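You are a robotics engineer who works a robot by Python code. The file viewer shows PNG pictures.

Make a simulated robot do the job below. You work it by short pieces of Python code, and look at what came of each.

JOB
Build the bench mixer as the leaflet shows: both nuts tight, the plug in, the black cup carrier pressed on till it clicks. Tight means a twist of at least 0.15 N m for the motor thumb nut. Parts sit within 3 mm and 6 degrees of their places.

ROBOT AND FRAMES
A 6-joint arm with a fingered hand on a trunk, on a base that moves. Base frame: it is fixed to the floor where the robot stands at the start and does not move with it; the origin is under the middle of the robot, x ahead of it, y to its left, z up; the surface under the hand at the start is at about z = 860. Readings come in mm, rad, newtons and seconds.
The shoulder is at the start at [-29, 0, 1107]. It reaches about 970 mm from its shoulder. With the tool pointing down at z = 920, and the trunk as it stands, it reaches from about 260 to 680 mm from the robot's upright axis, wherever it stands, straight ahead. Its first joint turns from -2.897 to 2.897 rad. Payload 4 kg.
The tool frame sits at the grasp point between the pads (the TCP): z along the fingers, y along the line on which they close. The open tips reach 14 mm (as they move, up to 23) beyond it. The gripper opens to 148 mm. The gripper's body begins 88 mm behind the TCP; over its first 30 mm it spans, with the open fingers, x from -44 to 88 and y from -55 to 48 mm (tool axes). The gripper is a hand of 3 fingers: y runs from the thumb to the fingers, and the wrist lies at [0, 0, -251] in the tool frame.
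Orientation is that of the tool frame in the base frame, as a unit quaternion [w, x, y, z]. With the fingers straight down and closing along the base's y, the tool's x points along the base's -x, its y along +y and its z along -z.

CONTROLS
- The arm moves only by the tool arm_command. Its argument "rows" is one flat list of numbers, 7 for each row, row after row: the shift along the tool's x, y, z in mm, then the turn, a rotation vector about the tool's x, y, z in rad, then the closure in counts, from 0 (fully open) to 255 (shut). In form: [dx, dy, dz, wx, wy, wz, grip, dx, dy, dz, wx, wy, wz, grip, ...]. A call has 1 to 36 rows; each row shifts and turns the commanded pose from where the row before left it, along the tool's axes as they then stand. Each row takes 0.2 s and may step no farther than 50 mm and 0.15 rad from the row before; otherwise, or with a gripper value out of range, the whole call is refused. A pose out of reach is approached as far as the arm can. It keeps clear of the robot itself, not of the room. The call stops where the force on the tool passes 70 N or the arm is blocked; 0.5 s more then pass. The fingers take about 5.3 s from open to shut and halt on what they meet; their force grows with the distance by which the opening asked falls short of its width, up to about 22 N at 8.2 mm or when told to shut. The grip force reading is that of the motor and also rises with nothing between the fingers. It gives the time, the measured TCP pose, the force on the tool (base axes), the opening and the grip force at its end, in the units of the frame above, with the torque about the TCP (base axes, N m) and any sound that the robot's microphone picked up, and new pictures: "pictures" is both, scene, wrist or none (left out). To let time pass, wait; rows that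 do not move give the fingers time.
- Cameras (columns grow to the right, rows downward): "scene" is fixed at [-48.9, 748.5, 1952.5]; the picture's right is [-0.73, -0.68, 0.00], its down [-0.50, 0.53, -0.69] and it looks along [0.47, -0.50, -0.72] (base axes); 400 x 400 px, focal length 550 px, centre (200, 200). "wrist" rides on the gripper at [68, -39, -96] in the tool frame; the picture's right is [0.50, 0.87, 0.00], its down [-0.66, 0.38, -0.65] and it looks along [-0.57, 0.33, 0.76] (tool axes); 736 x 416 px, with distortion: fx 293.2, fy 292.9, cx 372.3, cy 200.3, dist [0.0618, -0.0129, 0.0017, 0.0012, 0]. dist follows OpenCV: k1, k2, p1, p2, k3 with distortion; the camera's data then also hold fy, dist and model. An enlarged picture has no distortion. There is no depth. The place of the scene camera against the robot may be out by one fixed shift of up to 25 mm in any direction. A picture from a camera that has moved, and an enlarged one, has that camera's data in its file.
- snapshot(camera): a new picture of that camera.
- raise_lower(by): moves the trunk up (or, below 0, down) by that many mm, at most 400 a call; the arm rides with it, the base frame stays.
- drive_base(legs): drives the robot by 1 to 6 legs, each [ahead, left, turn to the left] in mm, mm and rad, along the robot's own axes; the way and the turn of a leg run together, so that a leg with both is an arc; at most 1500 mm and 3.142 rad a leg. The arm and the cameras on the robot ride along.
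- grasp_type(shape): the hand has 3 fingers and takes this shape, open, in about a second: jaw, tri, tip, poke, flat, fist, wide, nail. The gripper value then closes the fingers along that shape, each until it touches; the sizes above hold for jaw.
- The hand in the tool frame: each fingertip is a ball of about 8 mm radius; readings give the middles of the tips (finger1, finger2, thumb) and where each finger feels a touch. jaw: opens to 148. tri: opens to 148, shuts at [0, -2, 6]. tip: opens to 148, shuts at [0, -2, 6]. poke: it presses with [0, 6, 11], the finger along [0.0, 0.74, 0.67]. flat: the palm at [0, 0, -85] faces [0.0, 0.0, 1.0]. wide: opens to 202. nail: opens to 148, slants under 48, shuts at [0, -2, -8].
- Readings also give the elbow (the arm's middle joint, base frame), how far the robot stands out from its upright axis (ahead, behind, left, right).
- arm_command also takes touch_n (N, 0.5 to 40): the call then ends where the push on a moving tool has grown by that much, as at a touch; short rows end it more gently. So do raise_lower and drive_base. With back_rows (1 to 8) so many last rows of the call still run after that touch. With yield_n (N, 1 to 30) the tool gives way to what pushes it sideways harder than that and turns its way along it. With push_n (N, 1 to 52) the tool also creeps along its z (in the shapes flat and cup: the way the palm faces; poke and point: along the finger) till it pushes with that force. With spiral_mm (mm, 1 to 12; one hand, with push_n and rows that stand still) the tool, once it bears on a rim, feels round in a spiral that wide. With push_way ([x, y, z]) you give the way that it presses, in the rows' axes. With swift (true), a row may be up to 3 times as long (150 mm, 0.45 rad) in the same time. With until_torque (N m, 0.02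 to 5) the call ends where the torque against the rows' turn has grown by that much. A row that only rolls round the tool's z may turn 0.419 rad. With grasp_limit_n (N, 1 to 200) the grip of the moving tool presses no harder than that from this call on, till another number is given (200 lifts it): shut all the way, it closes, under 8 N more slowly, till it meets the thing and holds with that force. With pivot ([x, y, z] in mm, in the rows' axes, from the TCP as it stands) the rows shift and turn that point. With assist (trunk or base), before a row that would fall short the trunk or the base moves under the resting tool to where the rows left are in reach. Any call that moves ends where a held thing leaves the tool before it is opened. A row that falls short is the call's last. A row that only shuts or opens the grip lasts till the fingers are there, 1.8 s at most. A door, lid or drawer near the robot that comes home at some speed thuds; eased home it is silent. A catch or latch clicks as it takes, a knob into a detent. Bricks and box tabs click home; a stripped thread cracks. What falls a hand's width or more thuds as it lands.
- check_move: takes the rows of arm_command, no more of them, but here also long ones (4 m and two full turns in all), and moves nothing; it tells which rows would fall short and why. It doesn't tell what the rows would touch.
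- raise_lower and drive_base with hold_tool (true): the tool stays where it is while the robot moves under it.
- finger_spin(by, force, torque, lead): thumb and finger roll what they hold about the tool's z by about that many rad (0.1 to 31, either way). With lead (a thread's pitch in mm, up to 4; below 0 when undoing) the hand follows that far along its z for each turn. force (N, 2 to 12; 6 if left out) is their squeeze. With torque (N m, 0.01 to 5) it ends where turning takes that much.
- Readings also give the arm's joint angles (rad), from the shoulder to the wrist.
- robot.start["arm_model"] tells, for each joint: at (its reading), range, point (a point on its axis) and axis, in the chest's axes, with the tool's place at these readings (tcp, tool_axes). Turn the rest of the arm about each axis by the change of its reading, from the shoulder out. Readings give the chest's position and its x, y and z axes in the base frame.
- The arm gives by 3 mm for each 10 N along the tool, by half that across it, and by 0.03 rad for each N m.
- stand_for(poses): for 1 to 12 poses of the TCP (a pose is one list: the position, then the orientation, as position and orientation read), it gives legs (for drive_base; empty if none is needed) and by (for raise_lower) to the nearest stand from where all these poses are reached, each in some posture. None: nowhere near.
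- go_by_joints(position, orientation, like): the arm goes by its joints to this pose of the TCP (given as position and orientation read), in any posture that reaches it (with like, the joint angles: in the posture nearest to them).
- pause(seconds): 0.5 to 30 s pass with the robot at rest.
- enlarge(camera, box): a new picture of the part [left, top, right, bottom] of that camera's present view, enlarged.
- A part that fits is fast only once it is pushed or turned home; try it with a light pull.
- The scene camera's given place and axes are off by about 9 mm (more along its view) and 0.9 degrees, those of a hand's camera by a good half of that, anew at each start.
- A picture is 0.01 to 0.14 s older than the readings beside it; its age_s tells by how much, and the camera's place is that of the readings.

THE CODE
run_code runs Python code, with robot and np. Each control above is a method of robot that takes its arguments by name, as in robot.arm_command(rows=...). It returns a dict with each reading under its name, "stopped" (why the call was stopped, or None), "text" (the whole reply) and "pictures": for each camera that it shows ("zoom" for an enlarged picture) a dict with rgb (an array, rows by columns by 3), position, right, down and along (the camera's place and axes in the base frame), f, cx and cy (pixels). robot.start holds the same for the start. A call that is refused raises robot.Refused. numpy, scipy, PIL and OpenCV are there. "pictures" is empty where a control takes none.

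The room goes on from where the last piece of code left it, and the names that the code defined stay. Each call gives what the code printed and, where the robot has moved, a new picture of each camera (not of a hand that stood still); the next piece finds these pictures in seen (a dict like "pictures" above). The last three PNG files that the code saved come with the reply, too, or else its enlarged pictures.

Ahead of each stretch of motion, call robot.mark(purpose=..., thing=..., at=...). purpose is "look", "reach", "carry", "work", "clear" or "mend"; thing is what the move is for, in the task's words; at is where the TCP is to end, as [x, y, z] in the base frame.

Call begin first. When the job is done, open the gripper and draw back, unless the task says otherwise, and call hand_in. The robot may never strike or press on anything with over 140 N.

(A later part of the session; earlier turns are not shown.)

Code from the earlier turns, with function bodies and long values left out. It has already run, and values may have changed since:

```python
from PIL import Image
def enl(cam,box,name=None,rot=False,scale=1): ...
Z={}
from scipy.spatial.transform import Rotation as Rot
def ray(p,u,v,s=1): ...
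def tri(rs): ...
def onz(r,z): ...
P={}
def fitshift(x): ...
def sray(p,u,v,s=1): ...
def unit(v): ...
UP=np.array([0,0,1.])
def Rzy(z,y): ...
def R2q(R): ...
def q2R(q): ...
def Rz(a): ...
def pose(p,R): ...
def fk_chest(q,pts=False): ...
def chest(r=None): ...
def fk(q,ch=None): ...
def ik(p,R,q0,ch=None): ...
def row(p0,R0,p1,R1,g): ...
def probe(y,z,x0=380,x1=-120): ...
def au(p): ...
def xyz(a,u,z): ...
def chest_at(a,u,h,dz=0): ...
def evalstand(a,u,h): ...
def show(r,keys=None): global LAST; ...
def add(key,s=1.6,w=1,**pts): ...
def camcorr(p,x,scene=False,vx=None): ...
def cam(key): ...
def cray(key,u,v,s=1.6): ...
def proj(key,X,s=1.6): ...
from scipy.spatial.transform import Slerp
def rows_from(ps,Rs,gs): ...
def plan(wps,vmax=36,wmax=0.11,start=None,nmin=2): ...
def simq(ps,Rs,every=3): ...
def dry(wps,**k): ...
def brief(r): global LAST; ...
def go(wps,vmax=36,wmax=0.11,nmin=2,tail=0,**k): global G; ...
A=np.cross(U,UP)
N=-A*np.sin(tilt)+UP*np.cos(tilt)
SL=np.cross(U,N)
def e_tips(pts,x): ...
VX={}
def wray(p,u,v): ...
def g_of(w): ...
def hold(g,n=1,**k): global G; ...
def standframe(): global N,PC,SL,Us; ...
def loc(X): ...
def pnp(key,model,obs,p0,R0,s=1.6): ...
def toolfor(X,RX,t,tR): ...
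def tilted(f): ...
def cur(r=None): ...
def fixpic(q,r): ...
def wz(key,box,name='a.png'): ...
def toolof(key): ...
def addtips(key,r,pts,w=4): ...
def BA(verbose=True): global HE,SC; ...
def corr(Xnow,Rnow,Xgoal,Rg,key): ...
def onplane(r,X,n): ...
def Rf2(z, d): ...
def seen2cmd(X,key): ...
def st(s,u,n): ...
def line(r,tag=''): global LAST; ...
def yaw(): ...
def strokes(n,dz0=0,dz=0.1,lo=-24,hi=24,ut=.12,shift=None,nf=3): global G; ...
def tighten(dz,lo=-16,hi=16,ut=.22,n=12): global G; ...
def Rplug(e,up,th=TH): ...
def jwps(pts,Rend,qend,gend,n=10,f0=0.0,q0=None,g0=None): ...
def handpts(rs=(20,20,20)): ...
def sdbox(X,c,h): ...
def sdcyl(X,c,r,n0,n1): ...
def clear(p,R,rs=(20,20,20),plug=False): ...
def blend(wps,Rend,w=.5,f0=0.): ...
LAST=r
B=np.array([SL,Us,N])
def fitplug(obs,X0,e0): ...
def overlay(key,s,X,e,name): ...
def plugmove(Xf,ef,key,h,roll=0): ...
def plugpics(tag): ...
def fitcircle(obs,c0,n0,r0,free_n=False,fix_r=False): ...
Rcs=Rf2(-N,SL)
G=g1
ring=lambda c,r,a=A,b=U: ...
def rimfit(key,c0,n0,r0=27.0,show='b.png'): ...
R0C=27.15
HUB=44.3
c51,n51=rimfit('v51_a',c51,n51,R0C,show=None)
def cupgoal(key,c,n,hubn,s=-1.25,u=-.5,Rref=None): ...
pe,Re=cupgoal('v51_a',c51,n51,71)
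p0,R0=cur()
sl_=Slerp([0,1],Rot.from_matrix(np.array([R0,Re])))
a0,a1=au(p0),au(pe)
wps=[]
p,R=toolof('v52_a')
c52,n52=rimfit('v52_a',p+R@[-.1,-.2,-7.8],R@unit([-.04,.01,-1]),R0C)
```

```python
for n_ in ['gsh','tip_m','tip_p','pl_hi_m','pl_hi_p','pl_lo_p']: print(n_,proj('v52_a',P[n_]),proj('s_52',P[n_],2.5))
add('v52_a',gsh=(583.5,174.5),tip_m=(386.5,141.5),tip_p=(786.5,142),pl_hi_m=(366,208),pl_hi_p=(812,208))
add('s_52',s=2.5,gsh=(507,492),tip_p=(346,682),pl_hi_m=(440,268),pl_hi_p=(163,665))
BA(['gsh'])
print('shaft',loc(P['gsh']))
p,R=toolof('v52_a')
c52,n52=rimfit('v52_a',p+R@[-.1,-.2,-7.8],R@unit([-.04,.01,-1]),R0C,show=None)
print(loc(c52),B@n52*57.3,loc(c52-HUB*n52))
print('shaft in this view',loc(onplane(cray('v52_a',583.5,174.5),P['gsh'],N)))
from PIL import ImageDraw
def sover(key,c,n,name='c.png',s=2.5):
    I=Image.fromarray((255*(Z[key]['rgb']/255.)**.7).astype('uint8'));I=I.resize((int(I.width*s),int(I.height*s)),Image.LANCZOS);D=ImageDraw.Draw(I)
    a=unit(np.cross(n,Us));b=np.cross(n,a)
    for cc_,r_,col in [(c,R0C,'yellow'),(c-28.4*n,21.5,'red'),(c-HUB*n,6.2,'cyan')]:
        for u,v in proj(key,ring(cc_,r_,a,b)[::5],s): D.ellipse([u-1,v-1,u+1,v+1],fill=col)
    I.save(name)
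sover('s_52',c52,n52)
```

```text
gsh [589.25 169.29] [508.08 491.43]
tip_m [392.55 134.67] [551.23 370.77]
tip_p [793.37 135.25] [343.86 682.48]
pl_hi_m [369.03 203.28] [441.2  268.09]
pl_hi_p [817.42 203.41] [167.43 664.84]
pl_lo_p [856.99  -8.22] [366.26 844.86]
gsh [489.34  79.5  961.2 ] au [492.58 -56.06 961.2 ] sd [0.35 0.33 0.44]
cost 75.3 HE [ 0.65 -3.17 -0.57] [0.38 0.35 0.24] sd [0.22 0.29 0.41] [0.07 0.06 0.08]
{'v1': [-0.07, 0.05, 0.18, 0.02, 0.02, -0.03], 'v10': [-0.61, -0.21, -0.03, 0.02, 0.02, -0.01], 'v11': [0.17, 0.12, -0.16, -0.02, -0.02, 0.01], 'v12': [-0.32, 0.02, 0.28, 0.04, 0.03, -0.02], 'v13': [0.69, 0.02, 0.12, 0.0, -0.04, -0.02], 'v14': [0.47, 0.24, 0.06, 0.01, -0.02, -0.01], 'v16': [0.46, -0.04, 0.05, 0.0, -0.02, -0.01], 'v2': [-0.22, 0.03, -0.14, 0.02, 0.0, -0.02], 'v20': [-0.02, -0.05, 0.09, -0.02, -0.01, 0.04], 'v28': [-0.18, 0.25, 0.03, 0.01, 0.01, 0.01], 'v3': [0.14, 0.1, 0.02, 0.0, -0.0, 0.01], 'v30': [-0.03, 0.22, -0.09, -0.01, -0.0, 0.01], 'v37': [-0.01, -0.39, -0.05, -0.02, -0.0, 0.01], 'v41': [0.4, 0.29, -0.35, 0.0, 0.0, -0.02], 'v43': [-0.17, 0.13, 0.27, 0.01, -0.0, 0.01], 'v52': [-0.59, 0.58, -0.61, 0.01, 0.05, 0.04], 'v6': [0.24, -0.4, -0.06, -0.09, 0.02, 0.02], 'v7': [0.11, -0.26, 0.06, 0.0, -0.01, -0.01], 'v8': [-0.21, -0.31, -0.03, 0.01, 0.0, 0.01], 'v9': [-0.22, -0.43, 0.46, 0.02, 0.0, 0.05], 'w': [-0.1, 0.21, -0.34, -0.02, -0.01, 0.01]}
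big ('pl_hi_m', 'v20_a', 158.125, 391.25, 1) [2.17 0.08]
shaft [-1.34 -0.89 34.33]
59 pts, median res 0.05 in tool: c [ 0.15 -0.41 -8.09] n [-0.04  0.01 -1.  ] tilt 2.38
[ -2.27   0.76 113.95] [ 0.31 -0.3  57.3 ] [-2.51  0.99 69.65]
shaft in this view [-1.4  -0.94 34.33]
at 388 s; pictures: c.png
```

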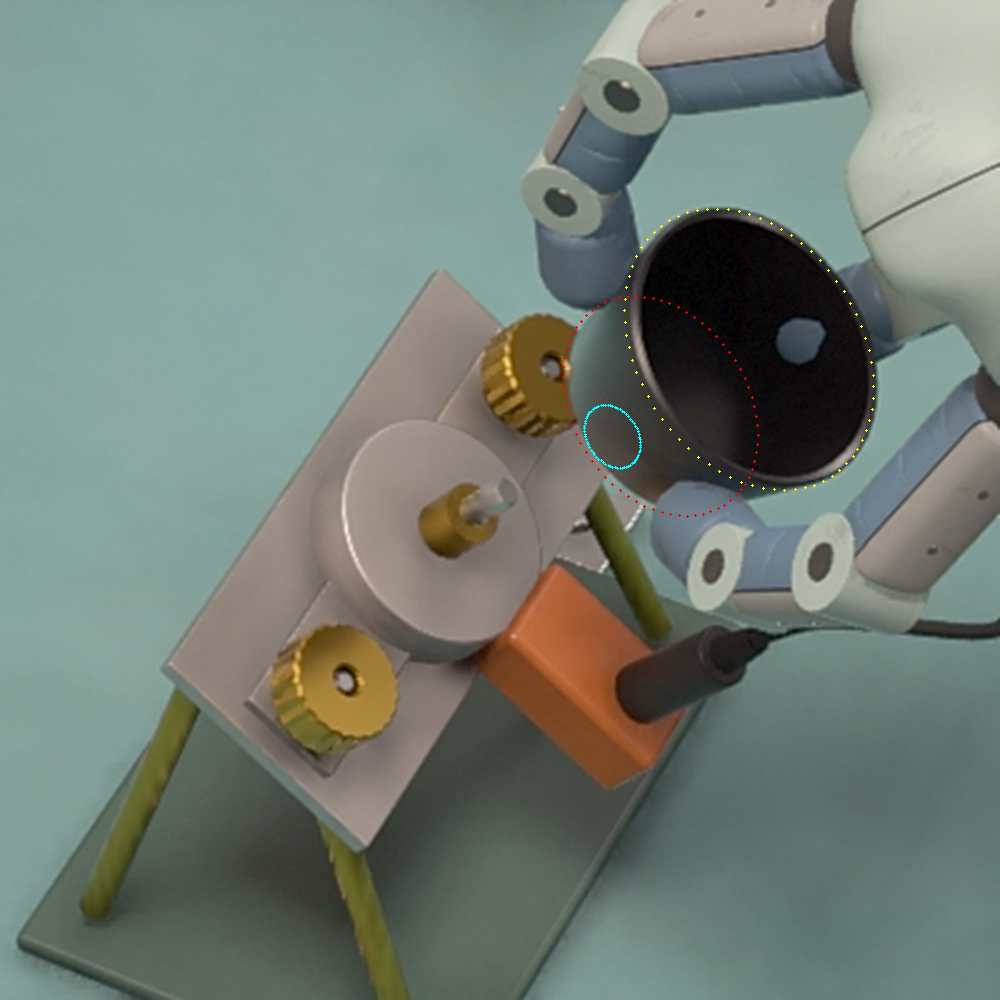

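```python
p0,R0=cur()
d=st(-1.4,-.9,38.5)-(c52-HUB*n52)
r=go([(p0+d,R0,G)],vmax=9,touch_n=4)
wz('v53_a',[218,60,518,290],'a.png')
p,R=toolof('v53_a')
c53,n53=rimfit('v53_a',p+R@[-.1,-.2,-7.8],R@unit([-.04,.01,-1]),R0C,show=None)
Z['s_53']=enl('scene',[185,183,255,253],'c.png',False,2.5)
print(loc(c53),B@n53*57.3,loc(c53-HUB*n53))
for n_ in ['gsh','tip_m','tip_p','pl_hi_m','pl_hi_p','pl_lo_m','pl_lo_p']: print(n_,proj('v53_a',P[n_]),proj('s_53',P[n_],2.5))
```

```text
time_s: 390.2
position: [468.3, 73.0, 994.3]
orientation: [0.3, 0.121, 0.938, 0.125]
wrist_force: [-0.8, 0.4, -0.8]
torque: [0.02, 0.01, 0.03]
gripper_width: 45.6
grasp_force: 17.9
fingertips: [[26.1, 15.3, 5.0], [-23.8, 13.9, 5.2], [0.3, -29.1, 5.1]]
touch: [[21.6, 12.2, 3.9], [-21.7, 10.6, 4.7], [0.4, -24.7, 3.8]]
joint angles: [-0.883, 0.073, 0.0, 2.429, -1.503, 0.59, 1.127]
joints allow a turn about the tool's z of: [1.92, -4.014]
stops so far: 1
au [470.56 -56.62 994.3 ]
58 pts, median res 0.05 in tool: c [ 0.1  -0.3  -8.09] n [-0.04  0.01 -1.  ] tilt 2.28
[-0.04 -1.62 82.74] [-0.19 -0.35 57.3 ] [ 0.11 -1.35 38.44]
gsh [594.98 245.34] [508.93 447.53]
tip_m [368.94 200.58] [558.72 308.88]
tip_p [827.64 198.84] [321.73 665.08]
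pl_hi_m [346.74 266.98] [432.52 192.1 ]
pl_hi_p [850.14 264.64] [119.35 645.63]
pl_lo_m [292.13  37.52] [643.98 391.75]
pl_lo_p [902.08  35.05] [346.91 851.42]
at 390 s; pictures: scene, wrist, a.png, c.png
```

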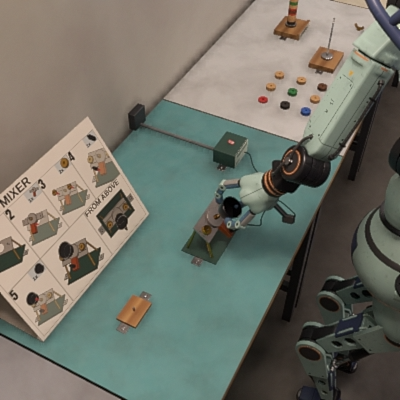

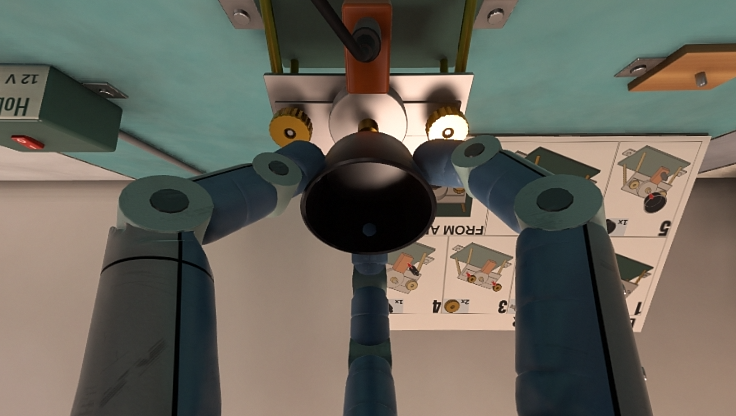

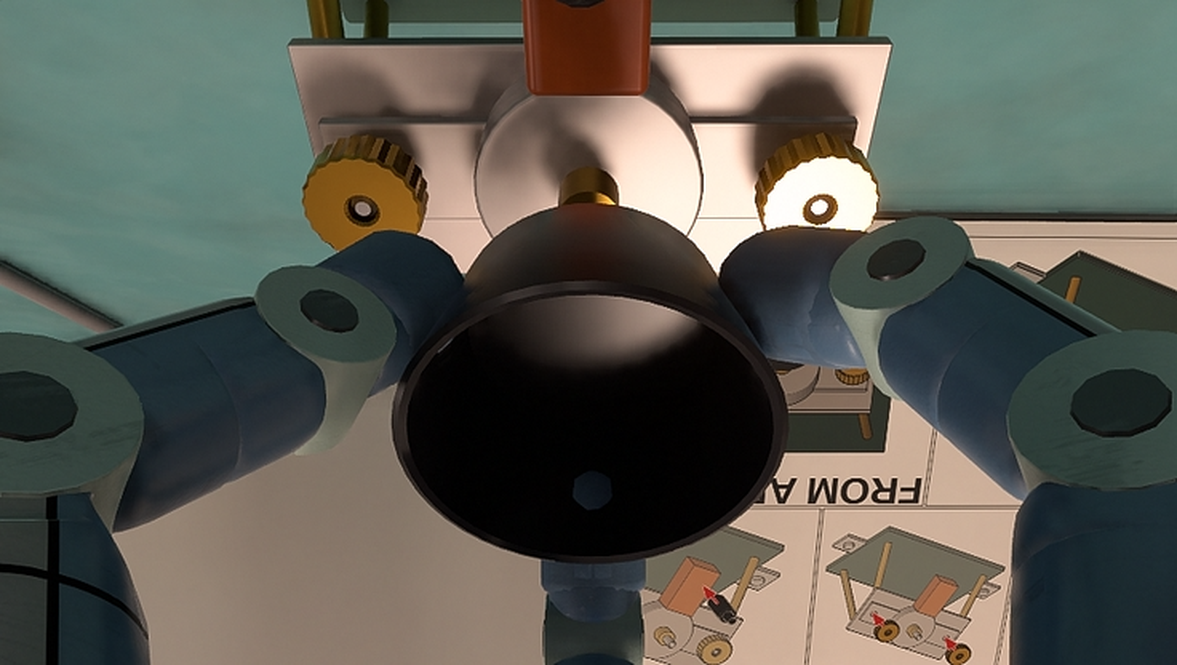

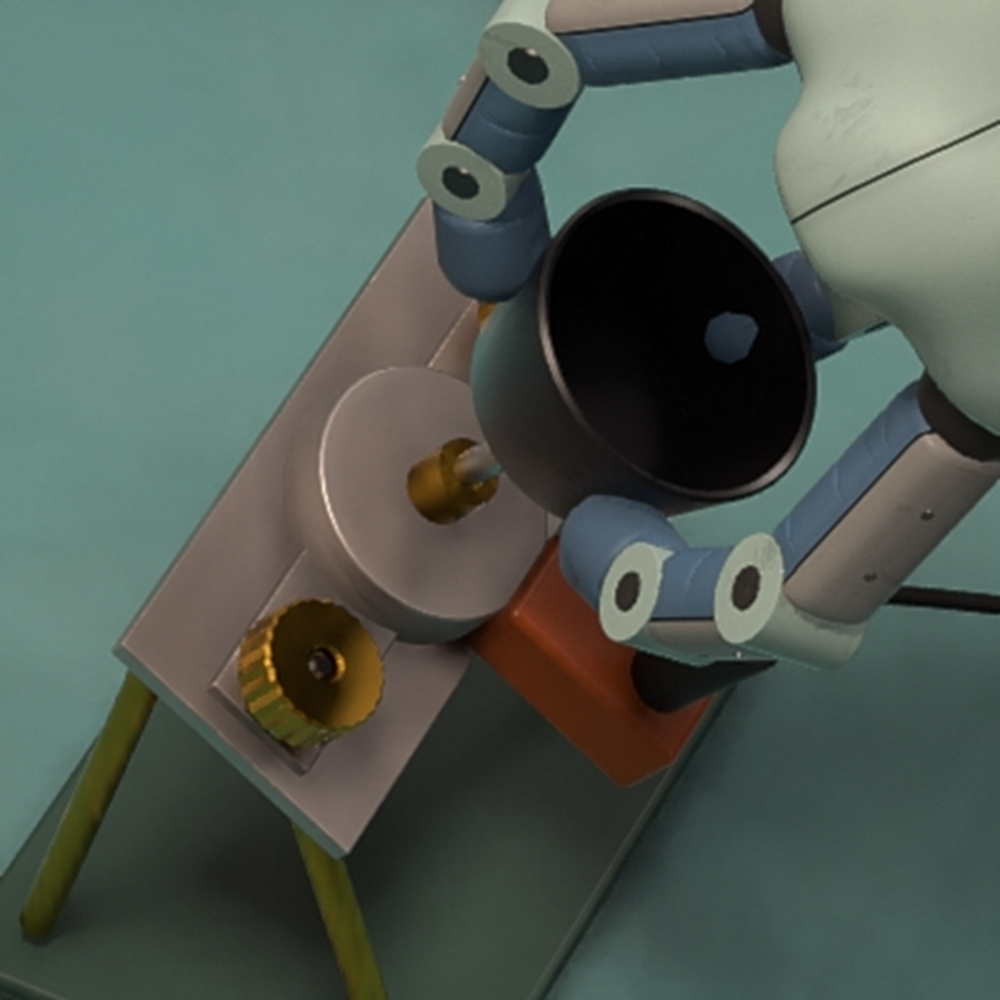

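```python
def studs(key,m,p_):
    a=loc(onplane(cray(key,*m),P['tip_m'],N));b=loc(onplane(cray(key,*p_),P['tip_p'],N));print(key,a,b,'span',np.linalg.norm(a-b));return (a+b)/2
add('v53_a',tip_m=(362.5,208),tip_p=(819.5,207),pl_lo_m=(288,45),pl_lo_p=(892,43))
BA(['gsh'])
m52=studs('v52_a',(386.5,141.5),(786.5,142));sh52=loc(onplane(cray('v52_a',583.5,174.5),P['gsh'],N))
m53=studs('v53_a',(362.5,208),(819.5,207));sh53=sh52+m53-m52
p,R=toolof('v53_a')
c53,n53=rimfit('v53_a',p+R@[-.1,-.2,-7.8],R@unit([-.04,.01,-1]),R0C,show=None)
print('shaft',sh53,'hub',loc(c53-HUB*n53),'rim',loc(c53),B@n53*57.3)
sover('s_53',c53,n53)
cs,ns,rs=fitcircle([('s_53',2.5,[(538,310),(640,187),(817,385),(718,502),(566,403),(787,466),(566,222),(763,250)])],c53,n53,R0C)
print(rs,loc(onplane((Z['s_53']['position']+0*A if False else cam('s_53')[0],unit(cs-cam('s_53')[0])),c53,N)))
```

```text
gsh [489.3   79.25 961.49] au [492.47 -56.29 961.49] sd [0.35 0.32 0.43]
cost 81.3 HE [ 0.68 -3.1  -0.88] [0.39 0.35 0.23] sd [0.21 0.28 0.4 ] [0.07 0.06 0.08]
{'v1': [0.01, 0.08, 0.15, 0.01, 0.02, -0.04], 'v10': [-0.61, -0.23, -0.03, 0.02, 0.02, -0.01], 'v11': [0.17, 0.13, -0.15, -0.01, -0.02, 0.01], 'v12': [-0.32, 0.02, 0.27, 0.04, 0.03, -0.02], 'v13': [0.69, -0.02, 0.1, 0.0, -0.04, -0.02], 'v14': [0.47, 0.19, 0.03, 0.01, -0.02, -0.01], 'v16': [0.56, -0.06, 0.09, 0.0, -0.02, -0.01], 'v2': [-0.16, -0.04, -0.11, 0.01, -0.0, -0.01], 'v20': [0.16, -0.3, 0.23, -0.03, -0.02, 0.04], 'v28': [-0.12, 0.2, 0.04, 0.01, 0.0, 0.01], 'v3': [0.12, 0.08, 0.01, 0.0, -0.0, 0.0], 'v30': [0.11, 0.2, 0.02, -0.0, -0.01, 0.0], 'v37': [-0.06, -0.44, -0.03, -0.02, 0.0, 0.01], 'v41': [0.42, 0.34, -0.2, 0.01, -0.0, -0.02], 'v43': [-0.13, 0.16, 0.4, 0.02, -0.0, 0.01], 'v52': [-0.39, 0.43, -0.46, 0.01, 0.04, 0.03], 'v53': [-0.86, 0.65, -0.65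, 0.0, 0.06, 0.05], 'v6': [0.26, -0.41, -0.07, -0.09, 0.01, 0.02], 'v7': [0.11, -0.25, 0.05, 0.0, -0.01, -0.01], 'v8': [-0.21, -0.32, -0.03, 0.01, 0.0, 0.0], 'v9': [-0.22, -0.44, 0.45, 0.02, 0.0, 0.05], 'w': [0.17, 0.14, -0.52, -0.01, -0.01, 0.01]}
big ('pl_hi_m', 'v20_a', 158.125, 391.25, 1) [2.24 0.03]
v52_a [  0.07 -45.49  16.53] [ 0.08 44.21 16.48] span 89.69872495382351
v53_a [ -0.01 -45.38  16.53] [ 0.14 44.23 16.48] span 89.61335041280365
58 pts, median res 0.06 in tool: c [ 0.25 -0.35 -8.35] n [-0.04  0.01 -1.  ] tilt 2.33
shaft [-1.34 -1.09 34.63] hub [-1.14 -0.33 38.47] rim [-1.21 -0.63 82.77] [-0.09 -0.39 57.3 ]
res [ 0. -0.  0.  0.  0. -0. -0.  0.]
1.3512802209374684 [-1.79 -1.99 82.77]
at 390 s; pictures: c.png
```

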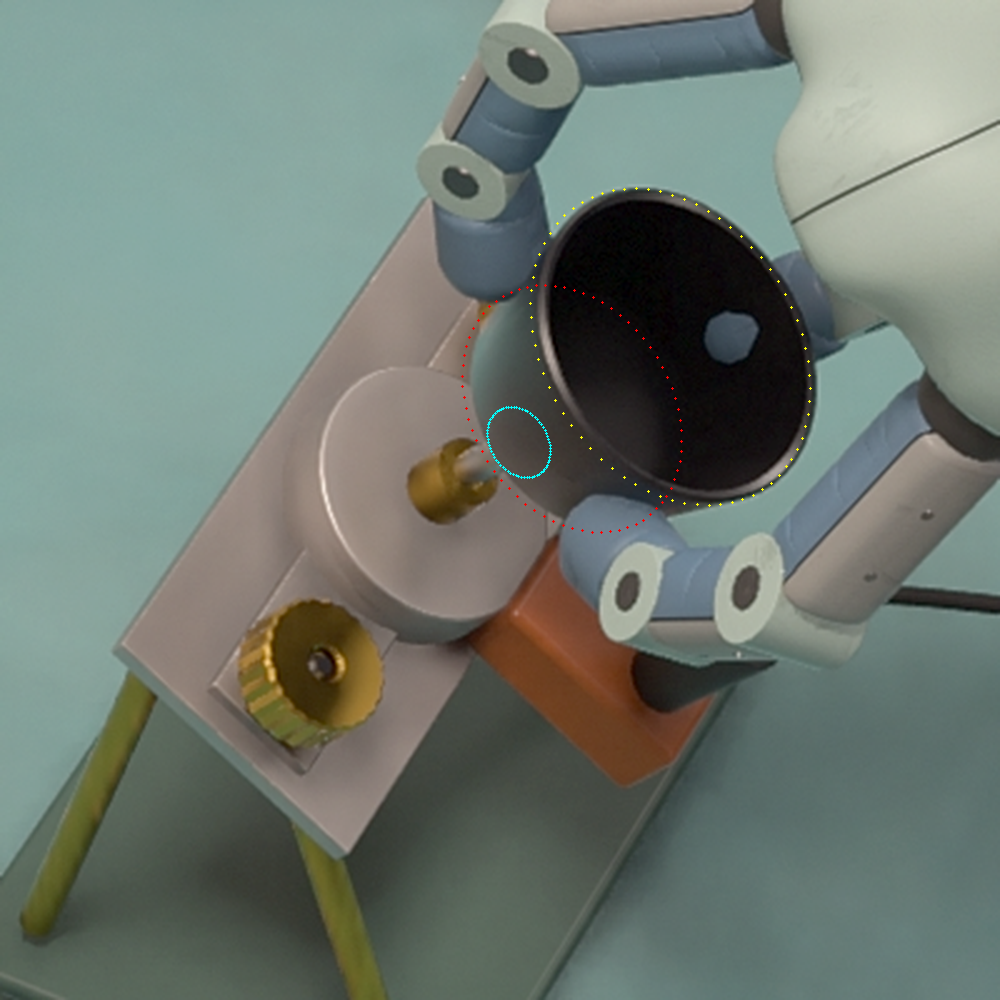

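```python
p0,R0=cur();T53=np.array(LAST['position']);H53=loc(c53-HUB*n53)
def hubnow(): return H53+B@(np.array(LAST['position'])-T53)
def fl(): return B@np.array(LAST.get('mean force',LAST['wrist_force'])),B@np.array(LAST['torque'])
dl=-.3*SL-.6*Us
robot.mark(purpose='work',thing='black cup carrier',at=(p0+dl-17*N).tolist())
r=go([(p0+dl-3*N,R0,G),(p0+dl-17*N,R0,G)],vmax=1.8,touch_n=5)
print(hubnow(),fl())
wz('v54_a',[218,60,518,290],'a.png')
p,R=toolof('v54_a')
c54,n54=rimfit('v54_a',p+R@[-.1,-.2,-7.8],R@unit([-.04,.01,-1]),R0C,show=None)
Z['s_54']=enl('scene',[185,183,255,253],'c.png',False,2.5)
print(loc(c54),B@n54*57.3,loc(c54-HUB*n54))
```

```text
time_s: 392.4
position: [471.1, 74.0, 988.4]
orientation: [0.299, 0.12, 0.938, 0.126]
wrist_force: [0.1, 2.0, -0.1]
torque: [0.05, -0.04, 0.01]
gripper_width: 44.7
grasp_force: 16.9
fingertips: [[24.8, 15.6, 4.3], [-25.6, 14.1, 4.8], [0.3, -29.1, 5.1]]
touch: [[20.5, 13.2, 3.5], [-21.3, 11.1, 4.4], [0.7, -24.5, 3.7]]
joint angles: [-0.867, 0.091, 0.0, 2.431, -1.548, 0.579, 1.164]
joints allow a turn about the tool's z of: [1.745, -4.189]
stops so far: 1
stopped in row 8: the force on the tool changed by as much as was asked; the commanded pose now lies on the row's line, as far along as the tool got
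au [473.53 -56.41 988.4 ]
[-2.15 -0.11 31.95] (array([ 0.45,  1.9 , -0.45]), array([ 0.04, -0.05, -0.01]))
57 pts, median res 0.05 in tool: c [-0.45 -0.04 -8.25] n [-0.05  0.01 -1.  ] tilt 2.77
[-0.04 -2.66 75.67] [ 0.2  -0.88 57.29] [-0.2  -1.98 31.37]
at 392 s; pictures: scene, wrist, a.png, c.png
```

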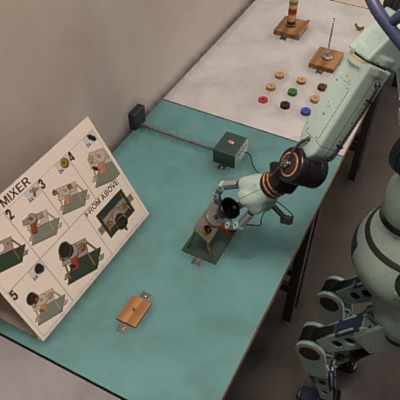

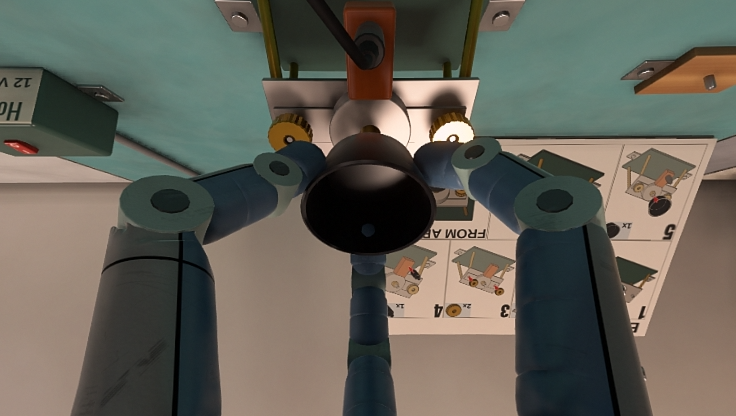

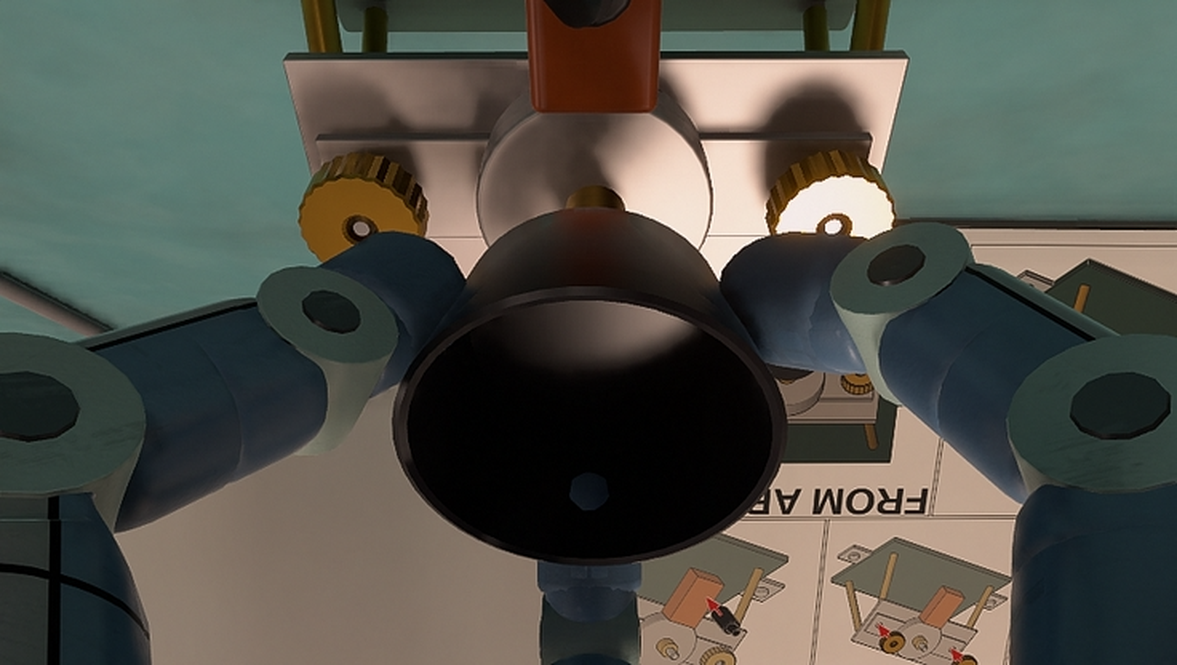

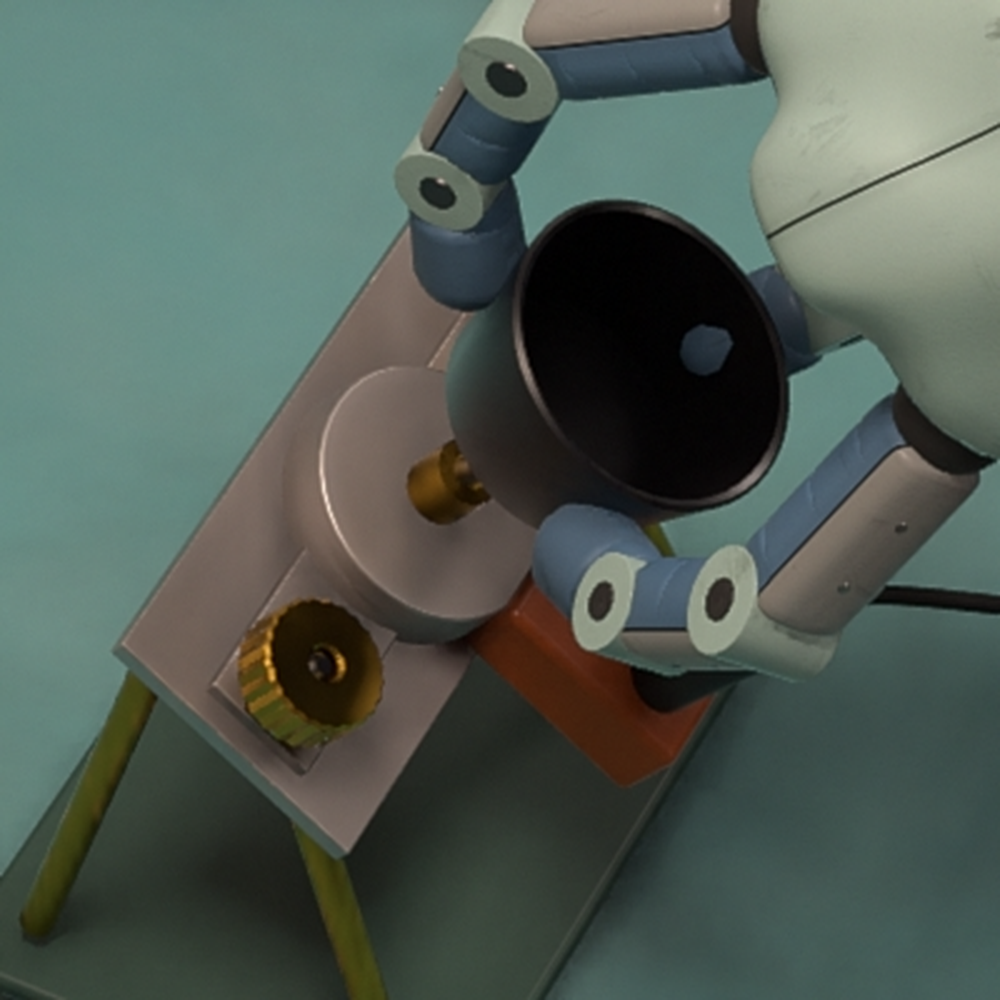

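```python
def rel(key,m,p_,c,n):
    m_=studs(key,m,p_);sh=sh52+m_-m52
    print('hub-shaft',loc(c-HUB*n)-sh,'rim-shaft',loc(c)-sh,'tilt',B@n*57.3)
VX['v54']=VX['v53'].copy()
p,R=toolof('v54_a')
c54,n54=rimfit('v54_a',p+R@[-.1,-.2,-7.8],R@unit([-.04,.01,-1]),R0C,show='b.png')
rel('v54_a',(361.5,229),(832,227),c54,n54)
sover('s_54',c54,n54)
```

```text
57 pts, median res 0.05 in tool: c [-0.45 -0.04 -8.24] n [-0.05  0.01 -1.  ] tilt 2.77
v54_a [ -0.3  -45.03  16.53] [-0.32 44.39 16.48] span 89.42863428048074
hub-shaft [ 0.48 -0.15 -3.48] rim-shaft [ 0.68 -0.86 40.81] tilt [ 0.25 -0.92 57.29]
at 392 s; pictures: b.png, c.png
```

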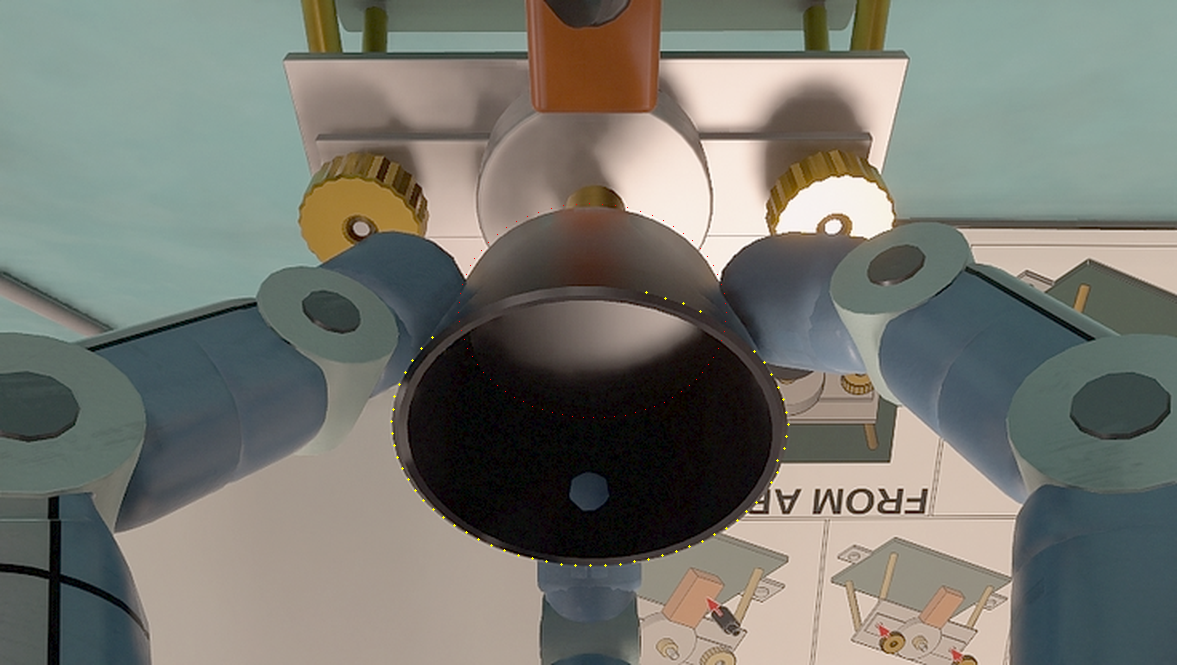

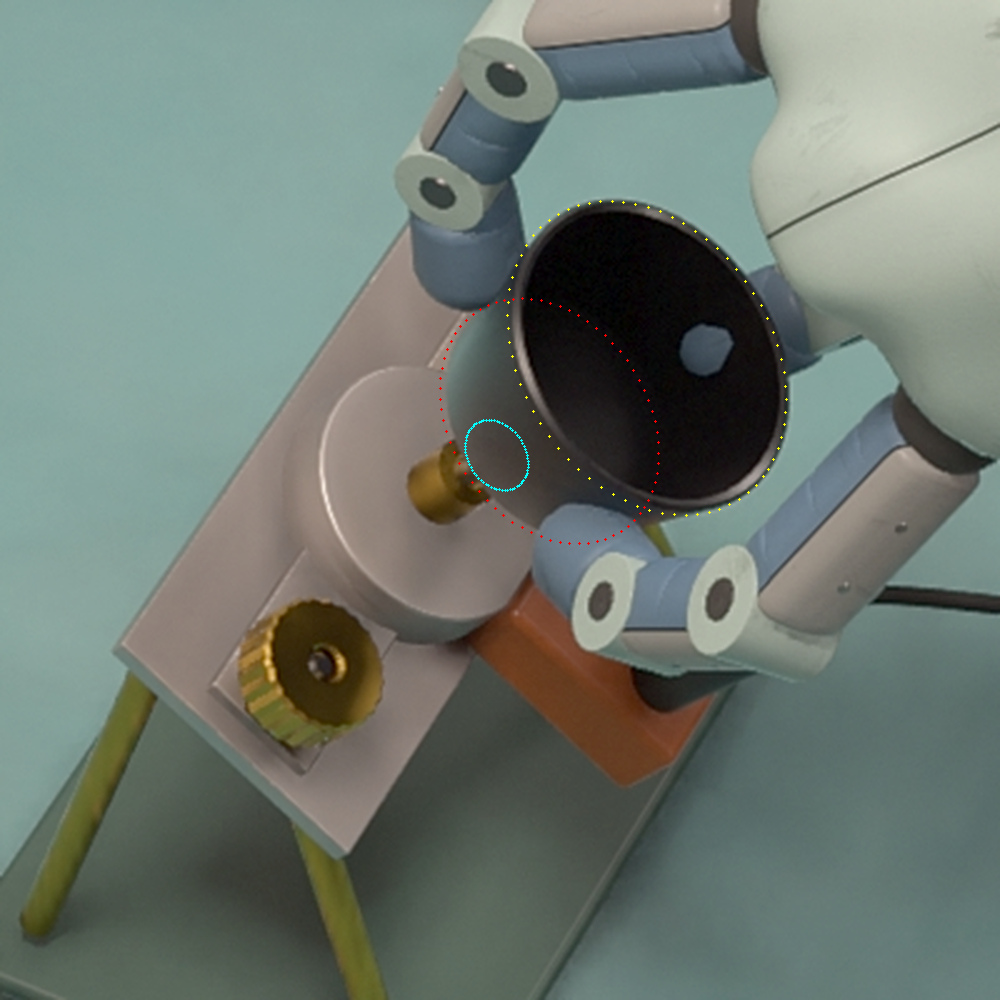

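```python
p0,R0=cur();dl=-.5*SL+.7*Us
r=go([(p0+dl-3*N,R0,G),(p0+1.3*dl-19*N,R0,G)],vmax=1.8,touch_n=22)
print(hubnow(),fl())
def cuplook(v):
    wz(v+'_a',[218,60,518,290],'a.png');VX[v]=VX['v53'].copy()
    p,R=toolof(v+'_a')
    c,n=rimfit(v+'_a',p+R@[-.1,-.2,-8.5],R@unit([-.04,.01,-1]),R0C,show='a.png')
    Z['s_'+v[1:]]=enl('scene',[185,183,255,253],'c.png',False,2.5)
    print('rim',loc(c),B@n*57.3,'hub',loc(c-HUB*n));return c,n
c55,n55=cuplook('v55')
```

```text
time_s: 395.5
position: [477.7, 75.3, 977.0]
orientation: [0.301, 0.121, 0.938, 0.125]
wrist_force: [-7.1, -1.6, 13.0]
torque: [-0.06, 0.01, -0.02]
gripper_width: 44.7
grasp_force: 16.3
fingertips: [[24.4, 15.8, 4.4], [-25.6, 14.1, 4.8], [0.2, -27.8, 5.0]]
touch: [[19.6, 12.6, 3.9], [-21.7, 11.3, 4.5], [1.3, -23.3, 5.0]]
joint angles: [-0.846, 0.133, 0.0, 2.423, -1.616, 0.569, 1.227]
joints allow a turn about the tool's z of: [1.745, -4.189]
heard: snap
stops so far: 1
au [480.23 -56.95 977.  ]
[-3.31 -0.61 18.77] (array([ 1.63,  0.34, 14.81]), array([-0.06,  0.03,  0.02]))
51 pts, median res 0.11 in tool: c [ -1.17   0.36 -10.3 ] n [-0.03  0.03 -1.  ] tilt 2.33
rim [-1.91 -1.68 64.27] [-0.27  0.79 57.29] hub [-1.7  -2.29 19.98]
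at 395 s; pictures: scene, wrist, a.png, c.png
```

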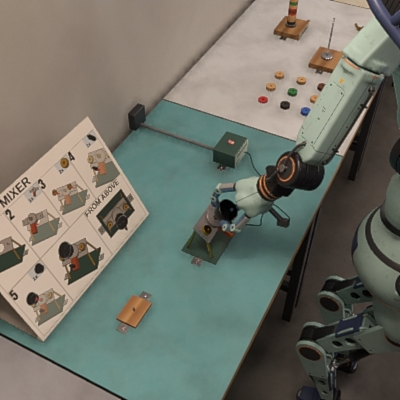

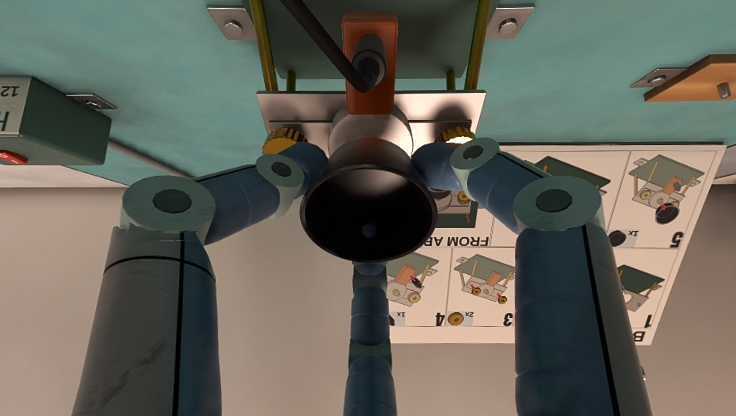

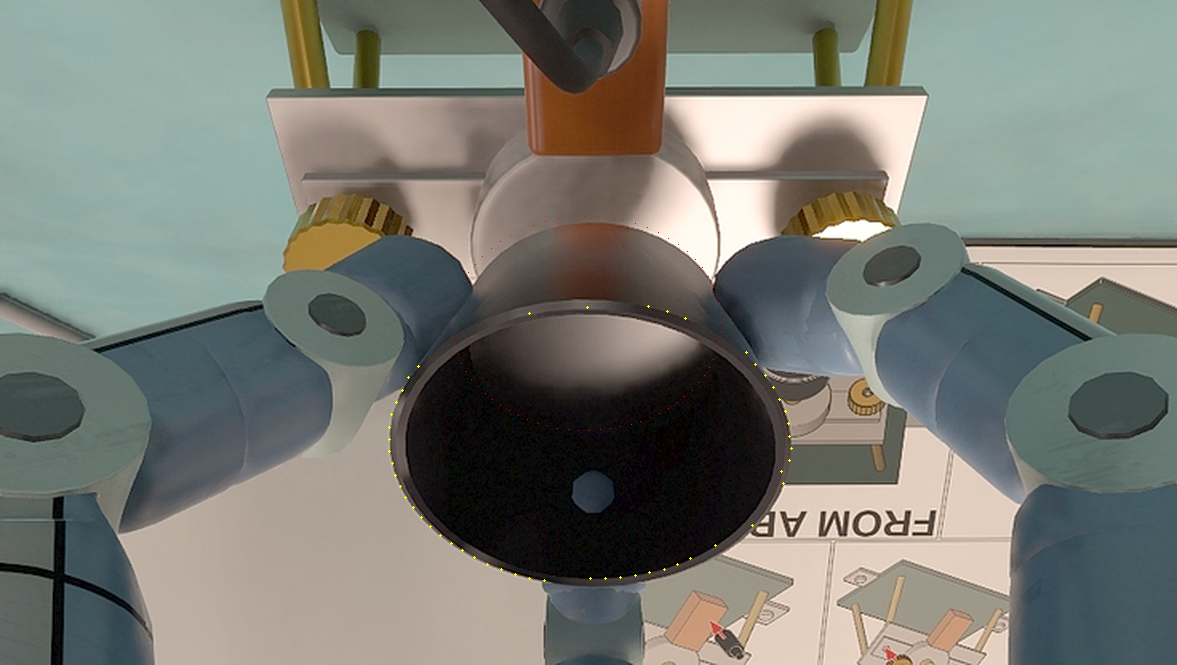

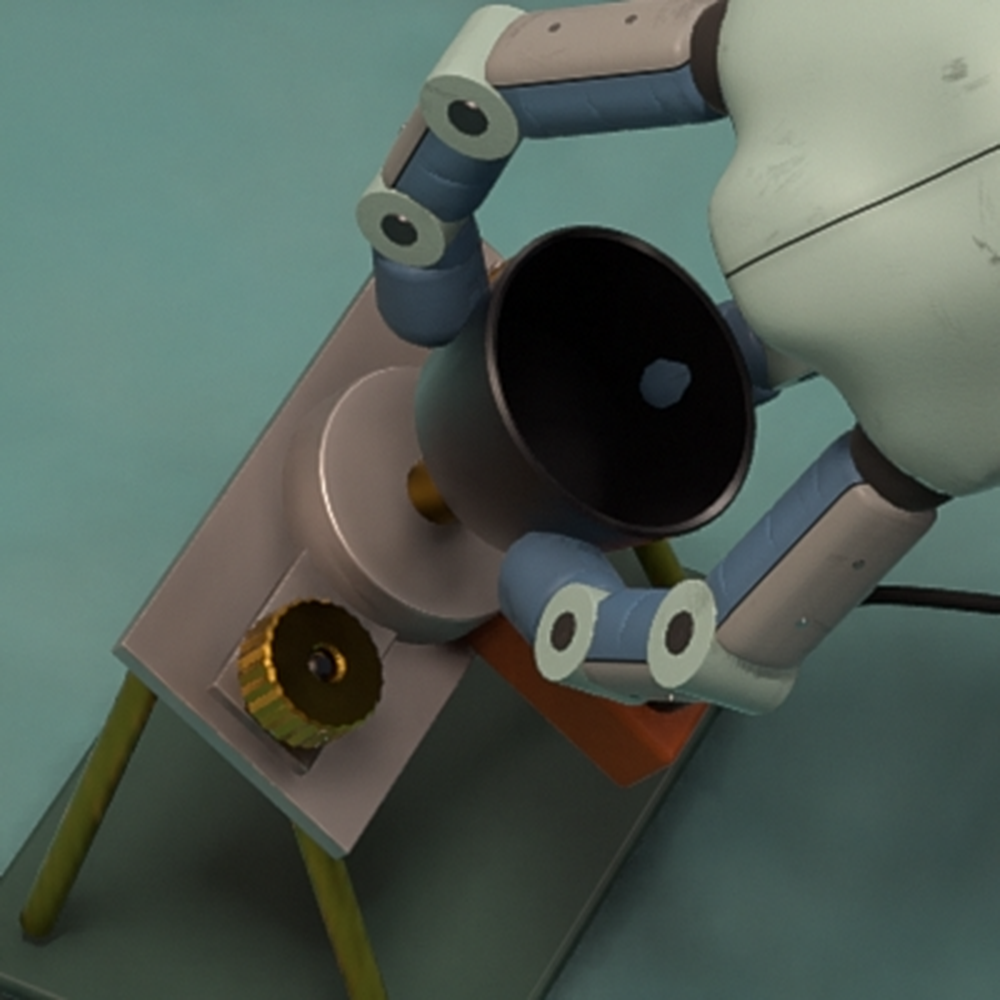

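```python
p0,R0=cur()
robot.mark(purpose='work',thing='black cup carrier',at=(p0+2*N).tolist())
r=go([(p0+7.4*N,R0,G)],vmax=2.5,tail=2)
print(hubnow(),fl())
c56,n56=cuplook('v56')
```

```text
time_s: 397.0
position: [477.8, 75.5, 977.3]
orientation: [0.299, 0.12, 0.938, 0.125]
wrist_force: [0.5, 1.3, -4.7]
mean force: [0.59, 1.23, -2.47]
torque: [-0.01, 0.03, -0.01]
gripper_width: 44.7
grasp_force: 16.1
fingertips: [[24.9, 14.8, 4.4], [-24.3, 15.5, 5.1], [0.2, -27.8, 5.0]]
touch: [[20.4, 12.6, 3.3], [-20.5, 11.3, 3.7], [0.6, -22.7, 3.2]]
joint angles: [-0.848, 0.124, 0.0, 2.424, -1.6, 0.567, 1.21]
joints allow a turn about the tool's z of: [1.745, -4.189]
stops so far: 1
au [480.38 -56.79 977.3 ]
[-3.01 -0.45 18.93] (array([-0.7 ,  1.03, -2.53]), array([-0.01,  0.03, -0.01]))
57 pts, median res 0.05 in tool: c [ -0.53   0.55 -10.31] n [-0.03 -0.   -1.  ] tilt 1.82
rim [-1.81 -1.24 65.64] [-0.79 -1.08 57.28] hub [-1.2  -0.41 21.35]
at 397 s; pictures: scene, wrist, a.png, c.png
```

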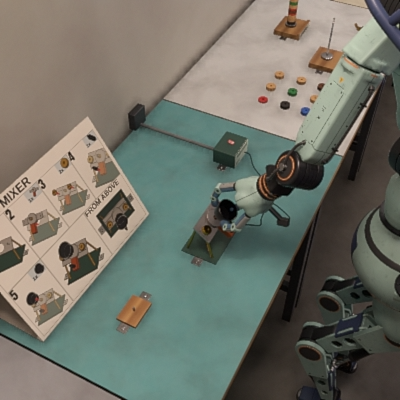

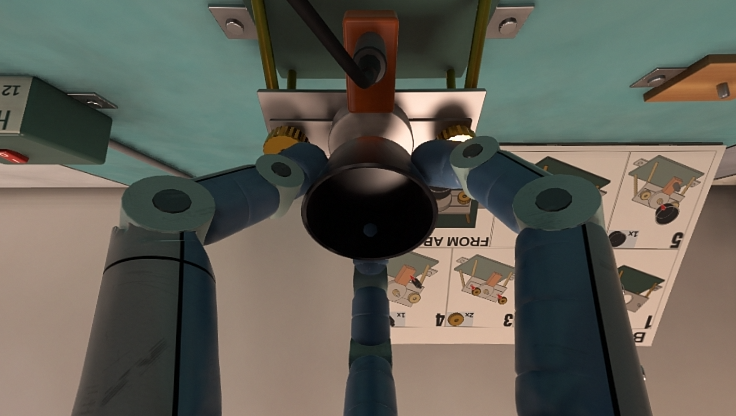

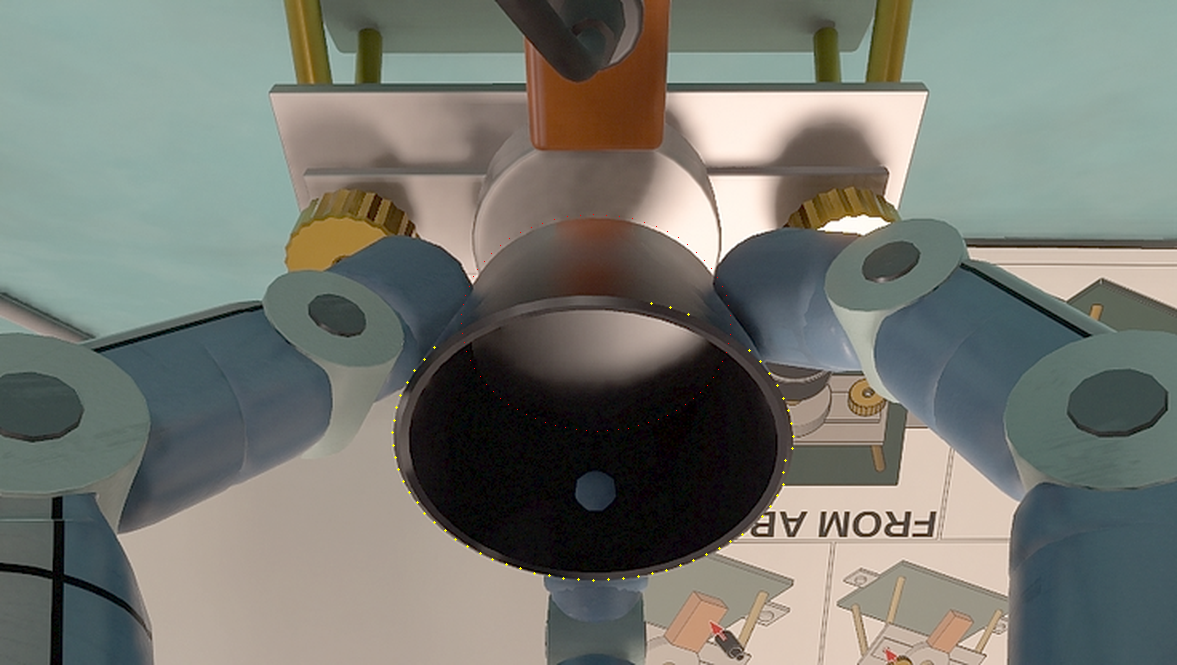

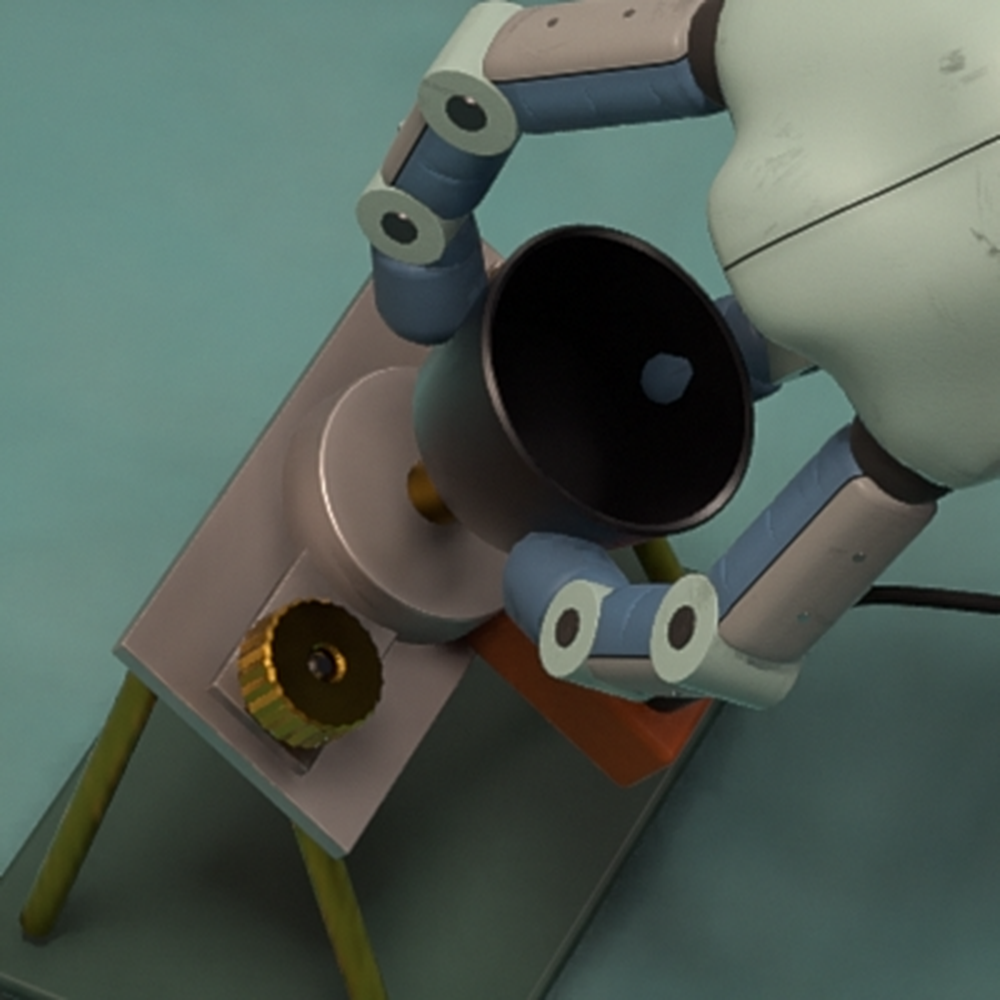

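```python
p0,R0=cur();GO=g_of(68)
pe=p0+110*N+UP*25
print(clear(p0,R0,(43,43,43),plug=True))
robot.mark(purpose='clear',thing='black cup carrier',at=pe.tolist())
Gold=G;G=GO
ps,Rs,gs=plan([(p0+40*N,R0,GO),(pe,R0,GO)],vmax=16);rows=[0,0,0,0,0,0,GO]+rows_from(ps,Rs,gs)
t=robot.check_move(rows=rows)['text'];print(t)
if t.startswith('every row'):
    r=brief(robot.arm_command(rows=rows))
    wz('v57_a',[248,10,488,170],'a.png')
    Z['s_57']=enl('scene',[185,183,255,253],'c.png',False,2.5)
else: G=Gold
```

```text
('nm', 26.5)
every row is in reach
fingertips at the last pose, as now bent (base frame): [[401.0, 80.0, 1080.0], [441.0, 66.0, 1107.0], [414.0, 33.0, 1081.0]]
time_s: 400.4
position: [415.5, 57.1, 1092.9]
orientation: [0.299, 0.12, 0.938, 0.125]
wrist_force: [0.4, -0.4, 1.1]
torque: [0.02, -0.02, -0.01]
gripper_width: 71.2
grasp_force: 0.0
fingertips: [[36.9, 22.4, 6.6], [-37.0, 20.2, 6.2], [0.6, -42.6, 4.2]]
joint angles: [-1.079, -0.213, 0.0, 2.402, -1.052, 0.819, 0.724]
joints allow a turn about the tool's z of: [2.269, -3.665]
stops so far: 1
au [ 415.43  -57.62 1092.9 ]
at 400 s; pictures: scene, wrist, a.png, c.png
```

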